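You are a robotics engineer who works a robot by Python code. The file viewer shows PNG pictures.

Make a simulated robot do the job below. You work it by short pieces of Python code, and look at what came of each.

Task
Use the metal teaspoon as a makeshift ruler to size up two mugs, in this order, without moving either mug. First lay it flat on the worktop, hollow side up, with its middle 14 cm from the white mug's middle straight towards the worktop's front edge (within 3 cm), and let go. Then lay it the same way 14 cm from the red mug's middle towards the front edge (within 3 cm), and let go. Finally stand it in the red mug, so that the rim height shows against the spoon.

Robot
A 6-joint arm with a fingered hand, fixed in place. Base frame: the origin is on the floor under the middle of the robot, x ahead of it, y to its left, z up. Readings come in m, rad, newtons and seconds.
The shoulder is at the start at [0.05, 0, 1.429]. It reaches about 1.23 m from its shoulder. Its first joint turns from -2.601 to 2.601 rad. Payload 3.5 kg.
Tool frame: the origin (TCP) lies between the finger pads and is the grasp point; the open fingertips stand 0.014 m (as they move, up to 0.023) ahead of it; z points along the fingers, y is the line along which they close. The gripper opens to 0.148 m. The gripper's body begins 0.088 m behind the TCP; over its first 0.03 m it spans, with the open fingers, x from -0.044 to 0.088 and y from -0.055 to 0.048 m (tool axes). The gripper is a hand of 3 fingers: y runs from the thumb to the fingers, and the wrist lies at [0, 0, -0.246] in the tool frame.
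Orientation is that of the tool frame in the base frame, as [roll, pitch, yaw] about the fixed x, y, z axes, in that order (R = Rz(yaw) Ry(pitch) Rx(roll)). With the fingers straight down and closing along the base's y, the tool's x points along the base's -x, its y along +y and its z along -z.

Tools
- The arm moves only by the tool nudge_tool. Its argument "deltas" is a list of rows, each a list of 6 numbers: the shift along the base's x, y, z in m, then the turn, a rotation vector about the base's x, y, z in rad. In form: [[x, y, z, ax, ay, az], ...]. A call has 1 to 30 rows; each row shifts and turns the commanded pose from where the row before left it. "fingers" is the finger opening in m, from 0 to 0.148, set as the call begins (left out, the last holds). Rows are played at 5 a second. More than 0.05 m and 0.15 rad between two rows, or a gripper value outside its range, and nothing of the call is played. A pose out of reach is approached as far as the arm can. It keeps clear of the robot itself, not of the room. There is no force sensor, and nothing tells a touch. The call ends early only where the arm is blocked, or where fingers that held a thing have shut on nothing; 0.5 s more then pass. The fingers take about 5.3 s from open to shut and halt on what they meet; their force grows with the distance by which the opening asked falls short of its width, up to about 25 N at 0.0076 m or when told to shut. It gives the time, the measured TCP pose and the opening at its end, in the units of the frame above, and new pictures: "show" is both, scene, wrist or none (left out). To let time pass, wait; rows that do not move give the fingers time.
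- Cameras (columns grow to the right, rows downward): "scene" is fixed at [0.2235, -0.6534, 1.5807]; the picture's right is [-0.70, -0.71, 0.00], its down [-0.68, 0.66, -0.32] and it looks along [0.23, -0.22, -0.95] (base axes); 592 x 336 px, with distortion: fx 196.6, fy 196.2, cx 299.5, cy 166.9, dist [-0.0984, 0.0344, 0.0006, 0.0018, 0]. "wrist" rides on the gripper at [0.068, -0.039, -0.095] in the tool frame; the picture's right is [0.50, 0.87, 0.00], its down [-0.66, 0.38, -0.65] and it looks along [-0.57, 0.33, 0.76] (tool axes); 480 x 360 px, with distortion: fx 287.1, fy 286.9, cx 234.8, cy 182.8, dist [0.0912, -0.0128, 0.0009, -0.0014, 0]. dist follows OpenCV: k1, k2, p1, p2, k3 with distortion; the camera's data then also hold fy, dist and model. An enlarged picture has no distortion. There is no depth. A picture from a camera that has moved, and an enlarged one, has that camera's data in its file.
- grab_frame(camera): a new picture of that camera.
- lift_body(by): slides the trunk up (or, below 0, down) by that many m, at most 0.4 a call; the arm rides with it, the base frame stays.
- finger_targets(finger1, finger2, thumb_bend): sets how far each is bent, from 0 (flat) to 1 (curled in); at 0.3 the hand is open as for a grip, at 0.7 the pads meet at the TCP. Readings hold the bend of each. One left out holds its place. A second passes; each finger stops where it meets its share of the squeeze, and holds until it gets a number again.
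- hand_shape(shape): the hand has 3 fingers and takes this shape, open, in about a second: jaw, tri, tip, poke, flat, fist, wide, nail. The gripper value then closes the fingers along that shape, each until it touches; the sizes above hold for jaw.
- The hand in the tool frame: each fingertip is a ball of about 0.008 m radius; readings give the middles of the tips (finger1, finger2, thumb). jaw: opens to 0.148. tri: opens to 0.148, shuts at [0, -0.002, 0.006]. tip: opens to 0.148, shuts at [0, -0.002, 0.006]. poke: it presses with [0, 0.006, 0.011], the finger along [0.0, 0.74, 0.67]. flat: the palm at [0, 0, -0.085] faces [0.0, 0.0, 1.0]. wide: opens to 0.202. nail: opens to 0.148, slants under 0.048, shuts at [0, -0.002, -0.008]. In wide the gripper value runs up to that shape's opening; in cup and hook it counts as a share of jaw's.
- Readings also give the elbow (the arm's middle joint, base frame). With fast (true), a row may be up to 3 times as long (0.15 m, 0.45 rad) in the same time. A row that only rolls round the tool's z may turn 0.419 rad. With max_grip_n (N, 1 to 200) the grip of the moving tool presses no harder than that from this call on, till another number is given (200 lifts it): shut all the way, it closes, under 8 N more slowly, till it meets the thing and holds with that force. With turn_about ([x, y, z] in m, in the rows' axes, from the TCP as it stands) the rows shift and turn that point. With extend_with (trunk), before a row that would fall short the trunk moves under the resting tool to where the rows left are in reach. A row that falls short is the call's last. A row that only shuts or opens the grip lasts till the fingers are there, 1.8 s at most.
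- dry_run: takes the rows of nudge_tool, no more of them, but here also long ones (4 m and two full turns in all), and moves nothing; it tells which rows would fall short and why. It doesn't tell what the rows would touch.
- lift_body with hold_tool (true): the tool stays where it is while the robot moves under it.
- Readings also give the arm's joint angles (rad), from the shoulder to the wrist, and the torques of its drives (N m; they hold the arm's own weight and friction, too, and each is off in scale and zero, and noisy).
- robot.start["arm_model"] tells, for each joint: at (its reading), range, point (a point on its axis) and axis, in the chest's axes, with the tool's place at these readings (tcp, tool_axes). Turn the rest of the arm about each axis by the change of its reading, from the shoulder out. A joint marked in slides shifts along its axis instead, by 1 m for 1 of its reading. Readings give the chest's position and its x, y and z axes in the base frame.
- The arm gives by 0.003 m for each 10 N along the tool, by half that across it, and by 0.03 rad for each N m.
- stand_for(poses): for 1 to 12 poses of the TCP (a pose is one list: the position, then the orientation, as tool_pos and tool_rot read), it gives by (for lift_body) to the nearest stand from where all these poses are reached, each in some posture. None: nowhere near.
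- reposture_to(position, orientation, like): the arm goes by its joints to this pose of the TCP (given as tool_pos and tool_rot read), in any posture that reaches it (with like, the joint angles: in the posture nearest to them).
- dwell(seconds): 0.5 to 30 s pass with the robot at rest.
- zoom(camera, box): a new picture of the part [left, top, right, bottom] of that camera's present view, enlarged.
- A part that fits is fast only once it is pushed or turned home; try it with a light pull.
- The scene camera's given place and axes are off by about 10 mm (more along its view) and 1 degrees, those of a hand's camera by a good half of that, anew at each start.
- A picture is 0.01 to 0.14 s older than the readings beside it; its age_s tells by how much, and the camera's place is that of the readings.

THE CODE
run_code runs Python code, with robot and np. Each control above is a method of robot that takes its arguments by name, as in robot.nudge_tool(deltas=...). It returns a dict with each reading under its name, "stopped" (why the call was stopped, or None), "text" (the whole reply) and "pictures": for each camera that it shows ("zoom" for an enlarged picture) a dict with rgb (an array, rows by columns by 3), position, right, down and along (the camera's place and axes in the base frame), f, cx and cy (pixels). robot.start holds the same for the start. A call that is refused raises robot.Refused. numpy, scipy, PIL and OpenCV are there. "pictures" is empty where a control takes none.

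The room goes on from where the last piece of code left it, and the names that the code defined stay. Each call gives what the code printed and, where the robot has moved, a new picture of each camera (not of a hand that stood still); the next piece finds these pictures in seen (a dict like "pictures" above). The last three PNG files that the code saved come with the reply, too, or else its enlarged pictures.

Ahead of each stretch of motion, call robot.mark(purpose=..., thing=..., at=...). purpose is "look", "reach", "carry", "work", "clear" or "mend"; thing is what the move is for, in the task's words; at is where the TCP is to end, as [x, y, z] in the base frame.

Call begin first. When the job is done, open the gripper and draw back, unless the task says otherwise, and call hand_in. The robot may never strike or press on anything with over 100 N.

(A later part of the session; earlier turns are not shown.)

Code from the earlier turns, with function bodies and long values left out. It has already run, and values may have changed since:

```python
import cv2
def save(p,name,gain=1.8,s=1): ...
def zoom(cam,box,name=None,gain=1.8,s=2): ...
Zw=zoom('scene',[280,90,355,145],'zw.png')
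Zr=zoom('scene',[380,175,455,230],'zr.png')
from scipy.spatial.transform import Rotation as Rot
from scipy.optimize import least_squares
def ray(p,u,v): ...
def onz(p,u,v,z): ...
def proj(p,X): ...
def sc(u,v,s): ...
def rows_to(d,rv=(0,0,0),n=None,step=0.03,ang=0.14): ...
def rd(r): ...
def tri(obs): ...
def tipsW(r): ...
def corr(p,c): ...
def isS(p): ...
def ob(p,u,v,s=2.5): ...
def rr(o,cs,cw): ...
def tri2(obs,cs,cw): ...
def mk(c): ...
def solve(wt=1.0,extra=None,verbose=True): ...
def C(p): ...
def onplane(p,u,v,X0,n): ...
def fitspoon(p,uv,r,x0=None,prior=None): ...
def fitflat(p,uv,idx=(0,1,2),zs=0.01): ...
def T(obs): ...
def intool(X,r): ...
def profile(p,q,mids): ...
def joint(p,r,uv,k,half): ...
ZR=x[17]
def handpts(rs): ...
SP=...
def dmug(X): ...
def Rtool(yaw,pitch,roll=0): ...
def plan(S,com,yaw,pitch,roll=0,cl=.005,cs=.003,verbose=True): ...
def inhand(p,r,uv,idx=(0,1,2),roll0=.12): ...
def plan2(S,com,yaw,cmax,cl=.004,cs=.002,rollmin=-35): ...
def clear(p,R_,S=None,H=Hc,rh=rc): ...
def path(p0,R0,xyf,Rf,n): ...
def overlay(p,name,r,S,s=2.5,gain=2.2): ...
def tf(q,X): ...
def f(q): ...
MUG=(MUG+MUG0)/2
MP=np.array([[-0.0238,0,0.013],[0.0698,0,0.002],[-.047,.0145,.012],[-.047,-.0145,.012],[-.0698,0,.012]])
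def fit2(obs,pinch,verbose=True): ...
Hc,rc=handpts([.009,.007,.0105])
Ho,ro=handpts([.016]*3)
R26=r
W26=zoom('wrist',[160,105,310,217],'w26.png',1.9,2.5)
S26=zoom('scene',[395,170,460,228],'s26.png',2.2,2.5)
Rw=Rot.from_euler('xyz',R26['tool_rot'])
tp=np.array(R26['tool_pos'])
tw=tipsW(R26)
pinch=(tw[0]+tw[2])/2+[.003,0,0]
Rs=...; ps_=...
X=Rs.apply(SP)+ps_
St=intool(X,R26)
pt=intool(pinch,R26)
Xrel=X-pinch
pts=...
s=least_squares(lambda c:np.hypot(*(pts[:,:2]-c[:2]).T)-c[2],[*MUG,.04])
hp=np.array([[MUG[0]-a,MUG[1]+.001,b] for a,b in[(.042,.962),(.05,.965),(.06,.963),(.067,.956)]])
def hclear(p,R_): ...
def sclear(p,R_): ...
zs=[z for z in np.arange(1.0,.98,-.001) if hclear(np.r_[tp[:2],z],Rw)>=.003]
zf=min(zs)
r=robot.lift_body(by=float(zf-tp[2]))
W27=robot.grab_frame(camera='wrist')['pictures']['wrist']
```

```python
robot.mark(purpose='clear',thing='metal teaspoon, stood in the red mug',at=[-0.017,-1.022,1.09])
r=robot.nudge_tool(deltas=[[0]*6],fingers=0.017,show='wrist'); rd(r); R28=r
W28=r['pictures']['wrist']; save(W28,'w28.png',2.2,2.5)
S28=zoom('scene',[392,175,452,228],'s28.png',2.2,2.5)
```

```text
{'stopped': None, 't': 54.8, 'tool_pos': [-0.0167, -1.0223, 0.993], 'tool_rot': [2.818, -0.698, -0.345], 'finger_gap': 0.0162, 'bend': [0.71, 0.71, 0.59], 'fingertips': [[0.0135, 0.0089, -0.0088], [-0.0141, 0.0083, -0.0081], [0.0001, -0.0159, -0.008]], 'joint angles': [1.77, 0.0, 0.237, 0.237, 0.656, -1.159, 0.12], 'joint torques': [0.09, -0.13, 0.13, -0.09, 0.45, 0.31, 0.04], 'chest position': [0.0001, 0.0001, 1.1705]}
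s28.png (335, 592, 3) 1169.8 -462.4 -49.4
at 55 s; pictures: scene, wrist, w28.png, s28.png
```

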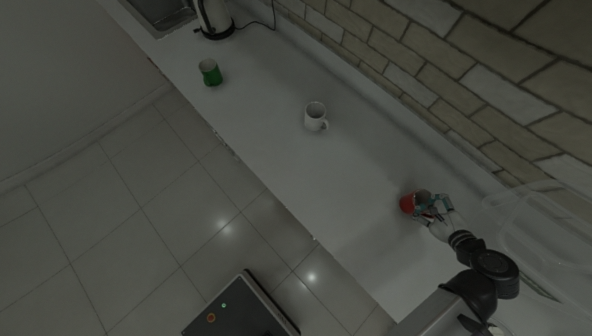

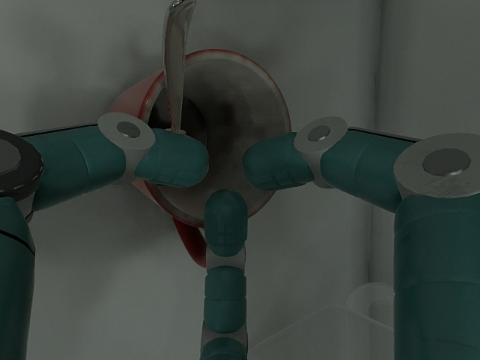

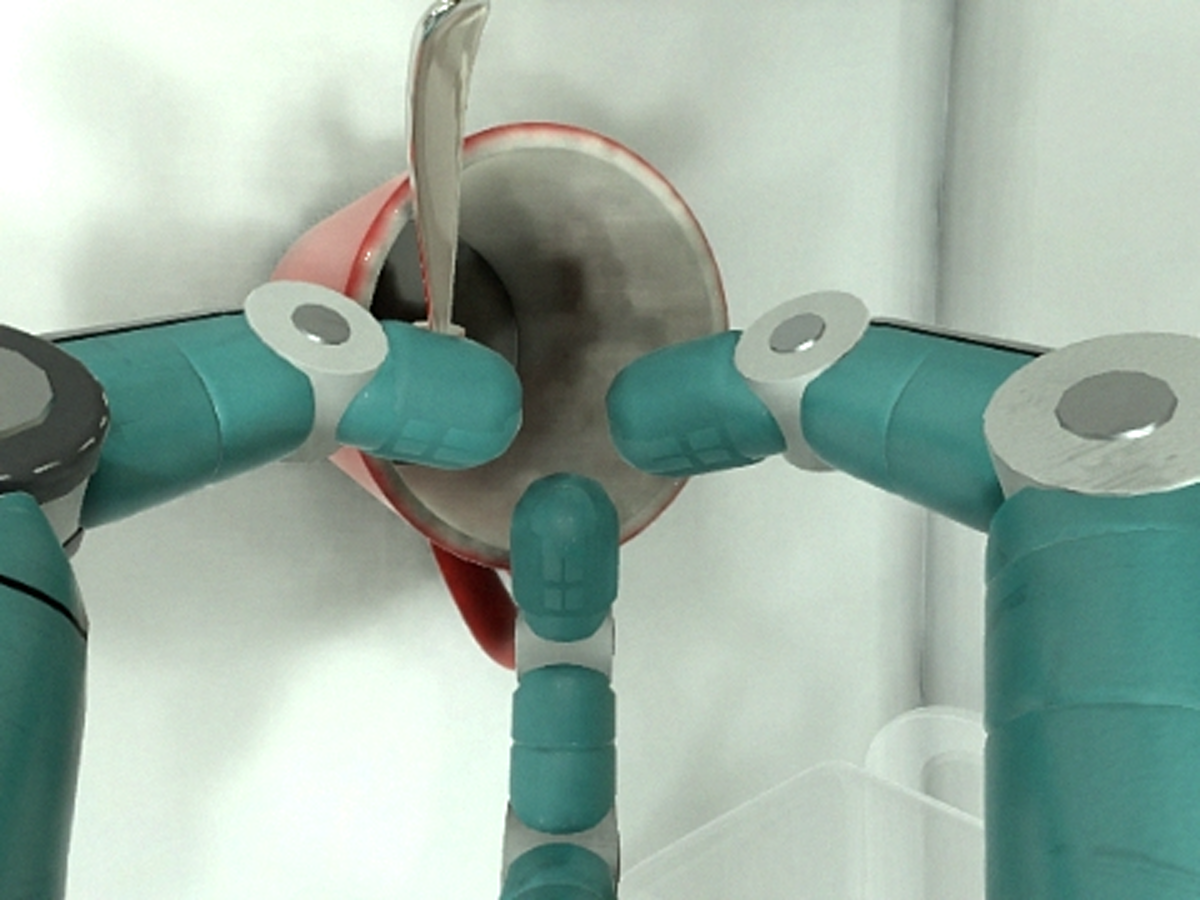

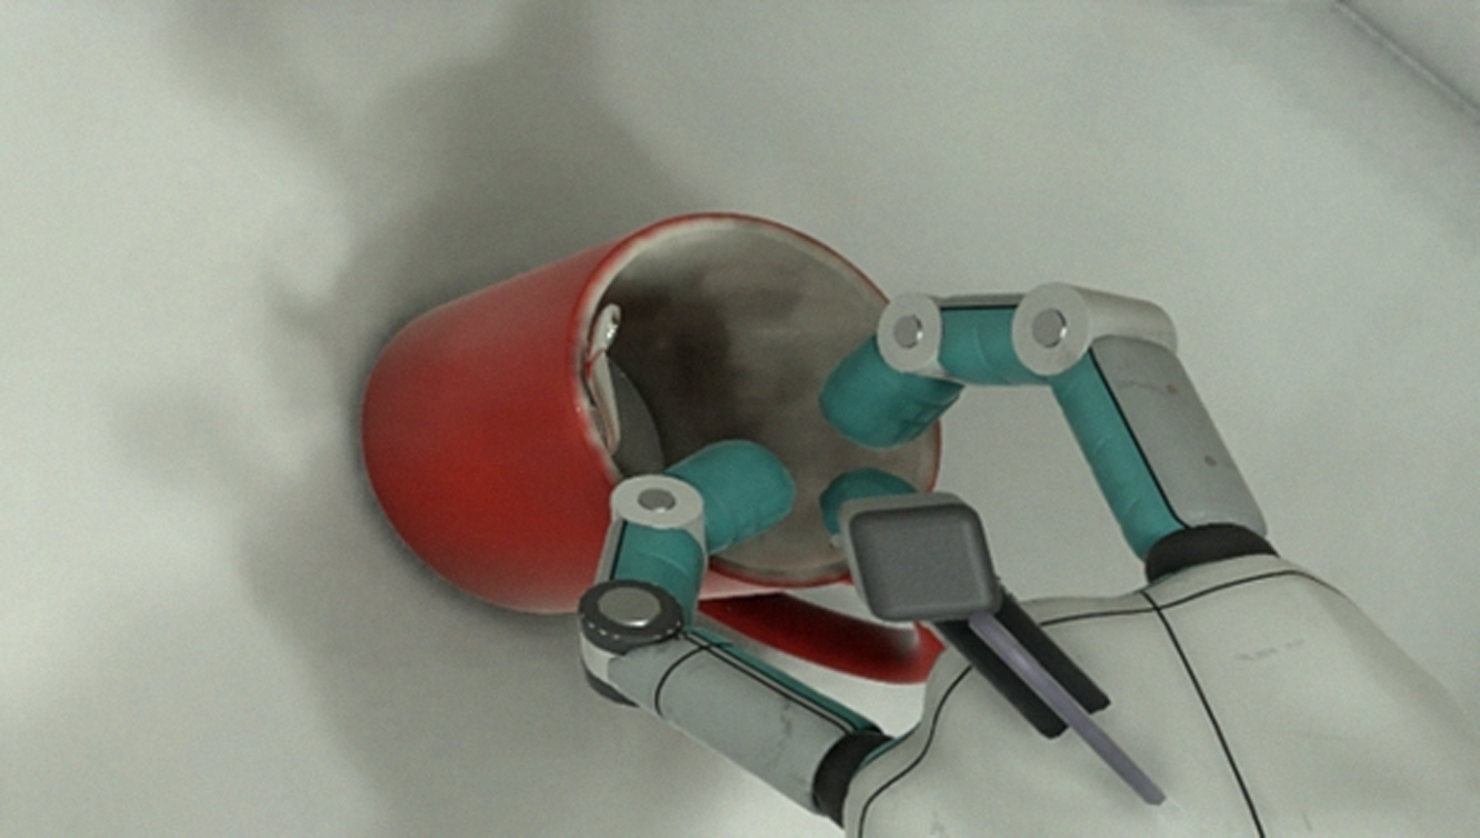

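```python
robot.mark(purpose='clear',thing='metal teaspoon, stood in the red mug',at=[-0.017,-0.82,1.123])
r=robot.lift_body(by=0.13); rd(r)
W29=robot.grab_frame(camera='wrist')['pictures']['wrist']; W29z=zoom('wrist',[60,30,260,180],'w29.png',2.0,2.5)
r=robot.nudge_tool(deltas=rows_to([0,0.2,0],step=0.0095),fingers=0.148); rd(r)
Zr2=zoom('scene',[380,175,455,230],'zr2.png',1.8,2)
Zw2=zoom('scene',[280,90,355,145],None)
def shift(a,b):
    g=[cv2.Laplacian(cv2.GaussianBlur(cv2.cvtColor(p['rgb'],cv2.COLOR_RGB2GRAY).astype(np.float32),(0,0),1.5),cv2.CV_32F) for p in(a,b)]
    m=cv2.matchTemplate(g[1],g[0][60:280,160:430],cv2.TM_CCOEFF_NORMED); _,v,_,l=cv2.minMaxLoc(m); return l[0]-160,l[1]-60,round(v,2)
print('mug shift px red',shift(Zr,Zr2),'white',shift(Zw,Zw2))
```

```text
{'stopped': None, 't': 56.7, 'tool_pos': [-0.0163, -1.0208, 1.123], 'tool_rot': [2.821, -0.699, -0.345], 'finger_gap': 0.0167, 'bend': [0.71, 0.71, 0.59], 'fingertips': [[0.0145, 0.0086, -0.0076], [-0.0141, 0.0083, -0.0081], [0.0001, -0.0159, -0.008]], 'joint angles': [1.77, 0.0, 0.237, 0.237, 0.654, -1.159, 0.12], 'joint torques': [0.21, -0.12, -0.13, -0.27, 0.47, 0.35, 0.04], 'chest position': [-0.0003, -0.0005, 1.3016]}
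w29.png (358, 480, 3) 701.1 415.8 365.1
{'stopped': None, 't': 61.8, 'tool_pos': [-0.0165, -0.8209, 1.1223], 'tool_rot': [2.821, -0.7, -0.343], 'finger_gap': 0.1478, 'bend': [0.3, 0.3, 0.3], 'fingertips': [[0.0702, 0.0422, 0.0054], [-0.0711, 0.0407, 0.007], [-0.0005, -0.0822, 0.0062]], 'joint angles': [1.826, 0.0, 0.14, 0.14, 0.674, -1.192, 0.073], 'joint torques': [0.19, -0.12, 0.82, 0.19, 0.46, 0.23, 0.03], 'chest position': [-0.0006, -0.0008, 1.2999]}
zr2.png (335, 592, 3) 1124.0 -406.3 -47.0
None (335, 592, 3) 1158.9 187.6 464.4
mug shift px red (0, 0, 0.94) white (0, 0, 0.98)
at 62 s; pictures: scene, wrist, w29.png, zr2.png
```

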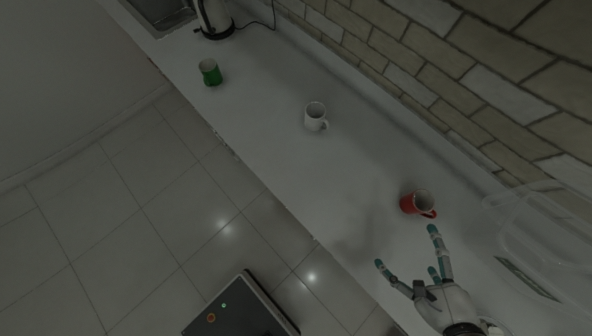

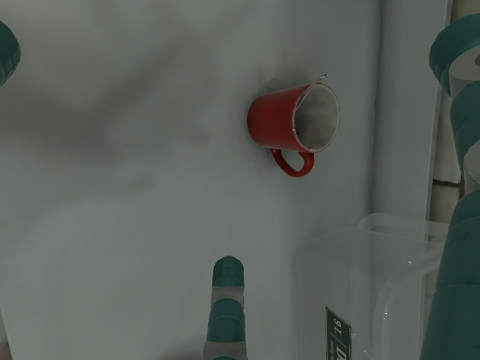

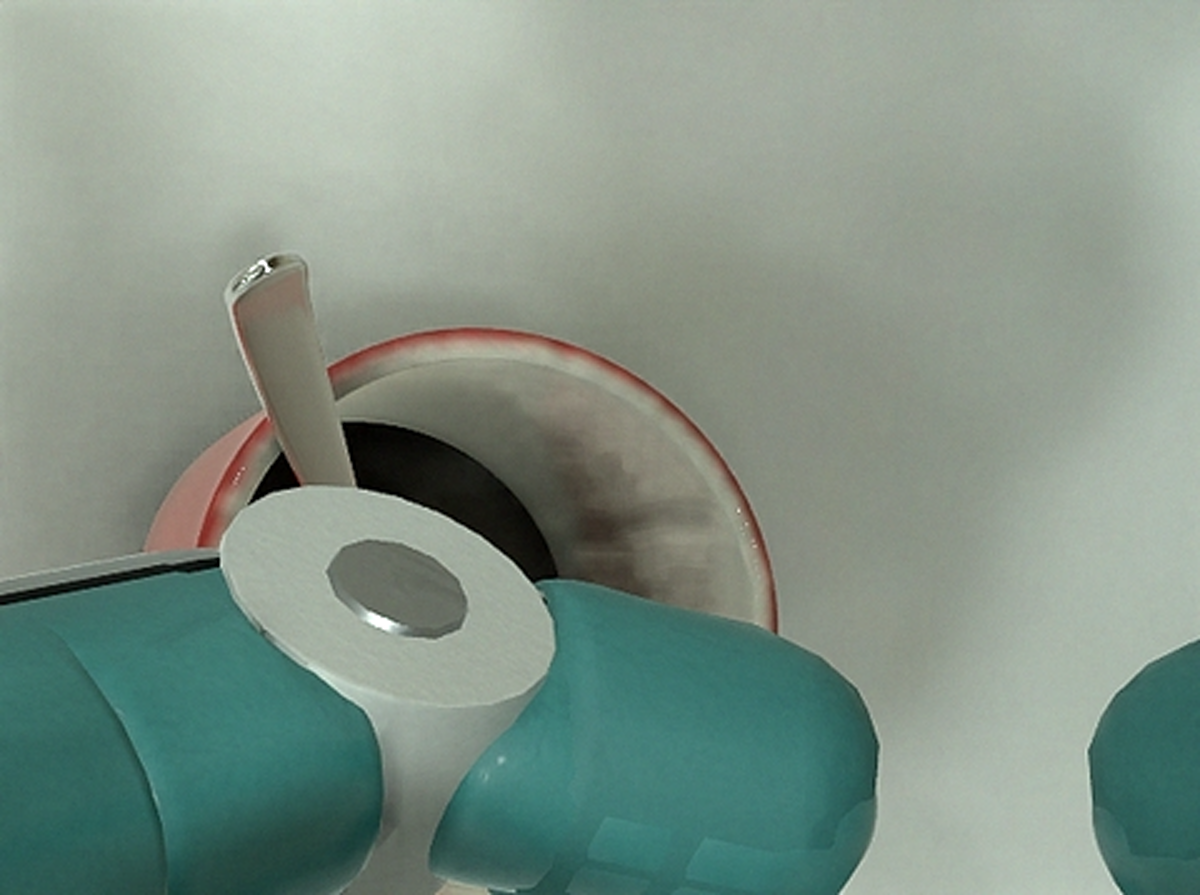

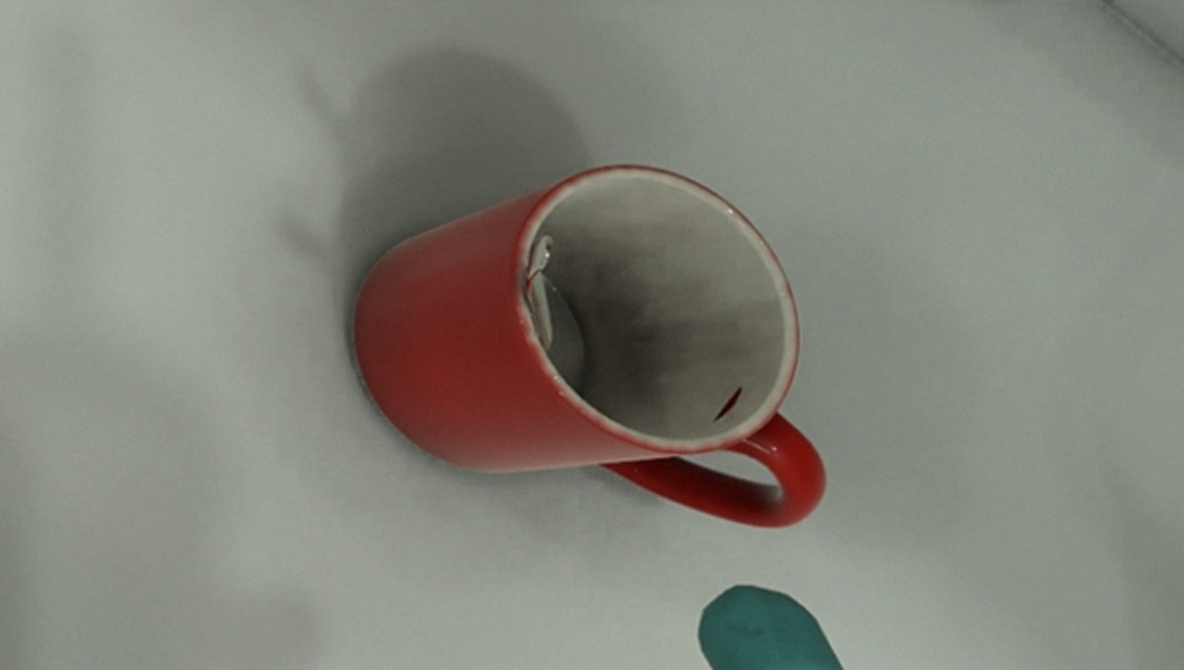

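```python
W30=zoom('wrist',[220,55,380,185],'w30.png',1.8,2.5)
X,e_=T([(W29z,263,268),(seen['wrist'],324.5*2.5,76.5*2.5),(Zr2,543*1.25,251*1.25)]); print('handle end over rim centre',X-np.r_[MUG,ZR],e_)
```

```text
w30.png (358, 480, 3) 803.6 61.3 352.1
handle end over rim centre [0.0427 0.0309 0.0388] [0.0013, 0.0021, 0.0009]
at 62 s; pictures: w30.png
```

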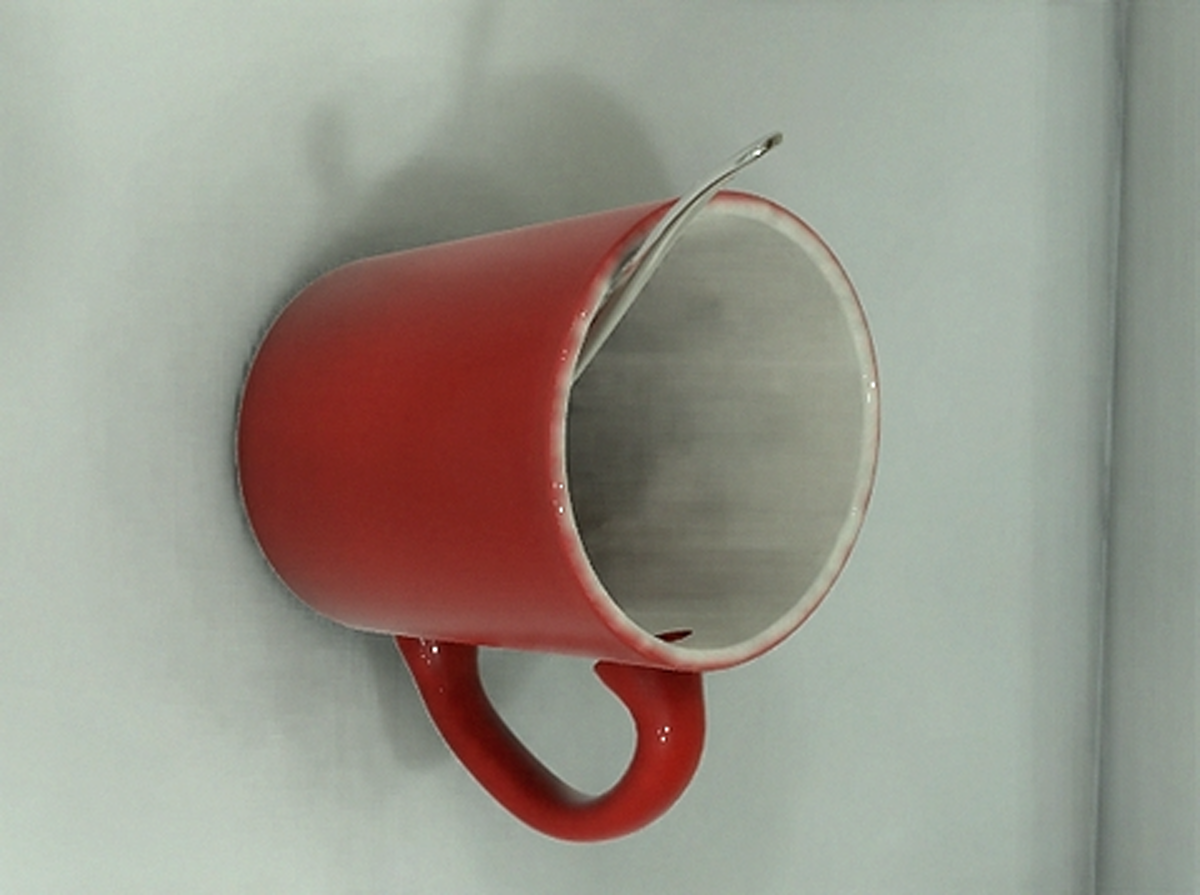

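Request:
hand_in()

```text
Handed in.
```

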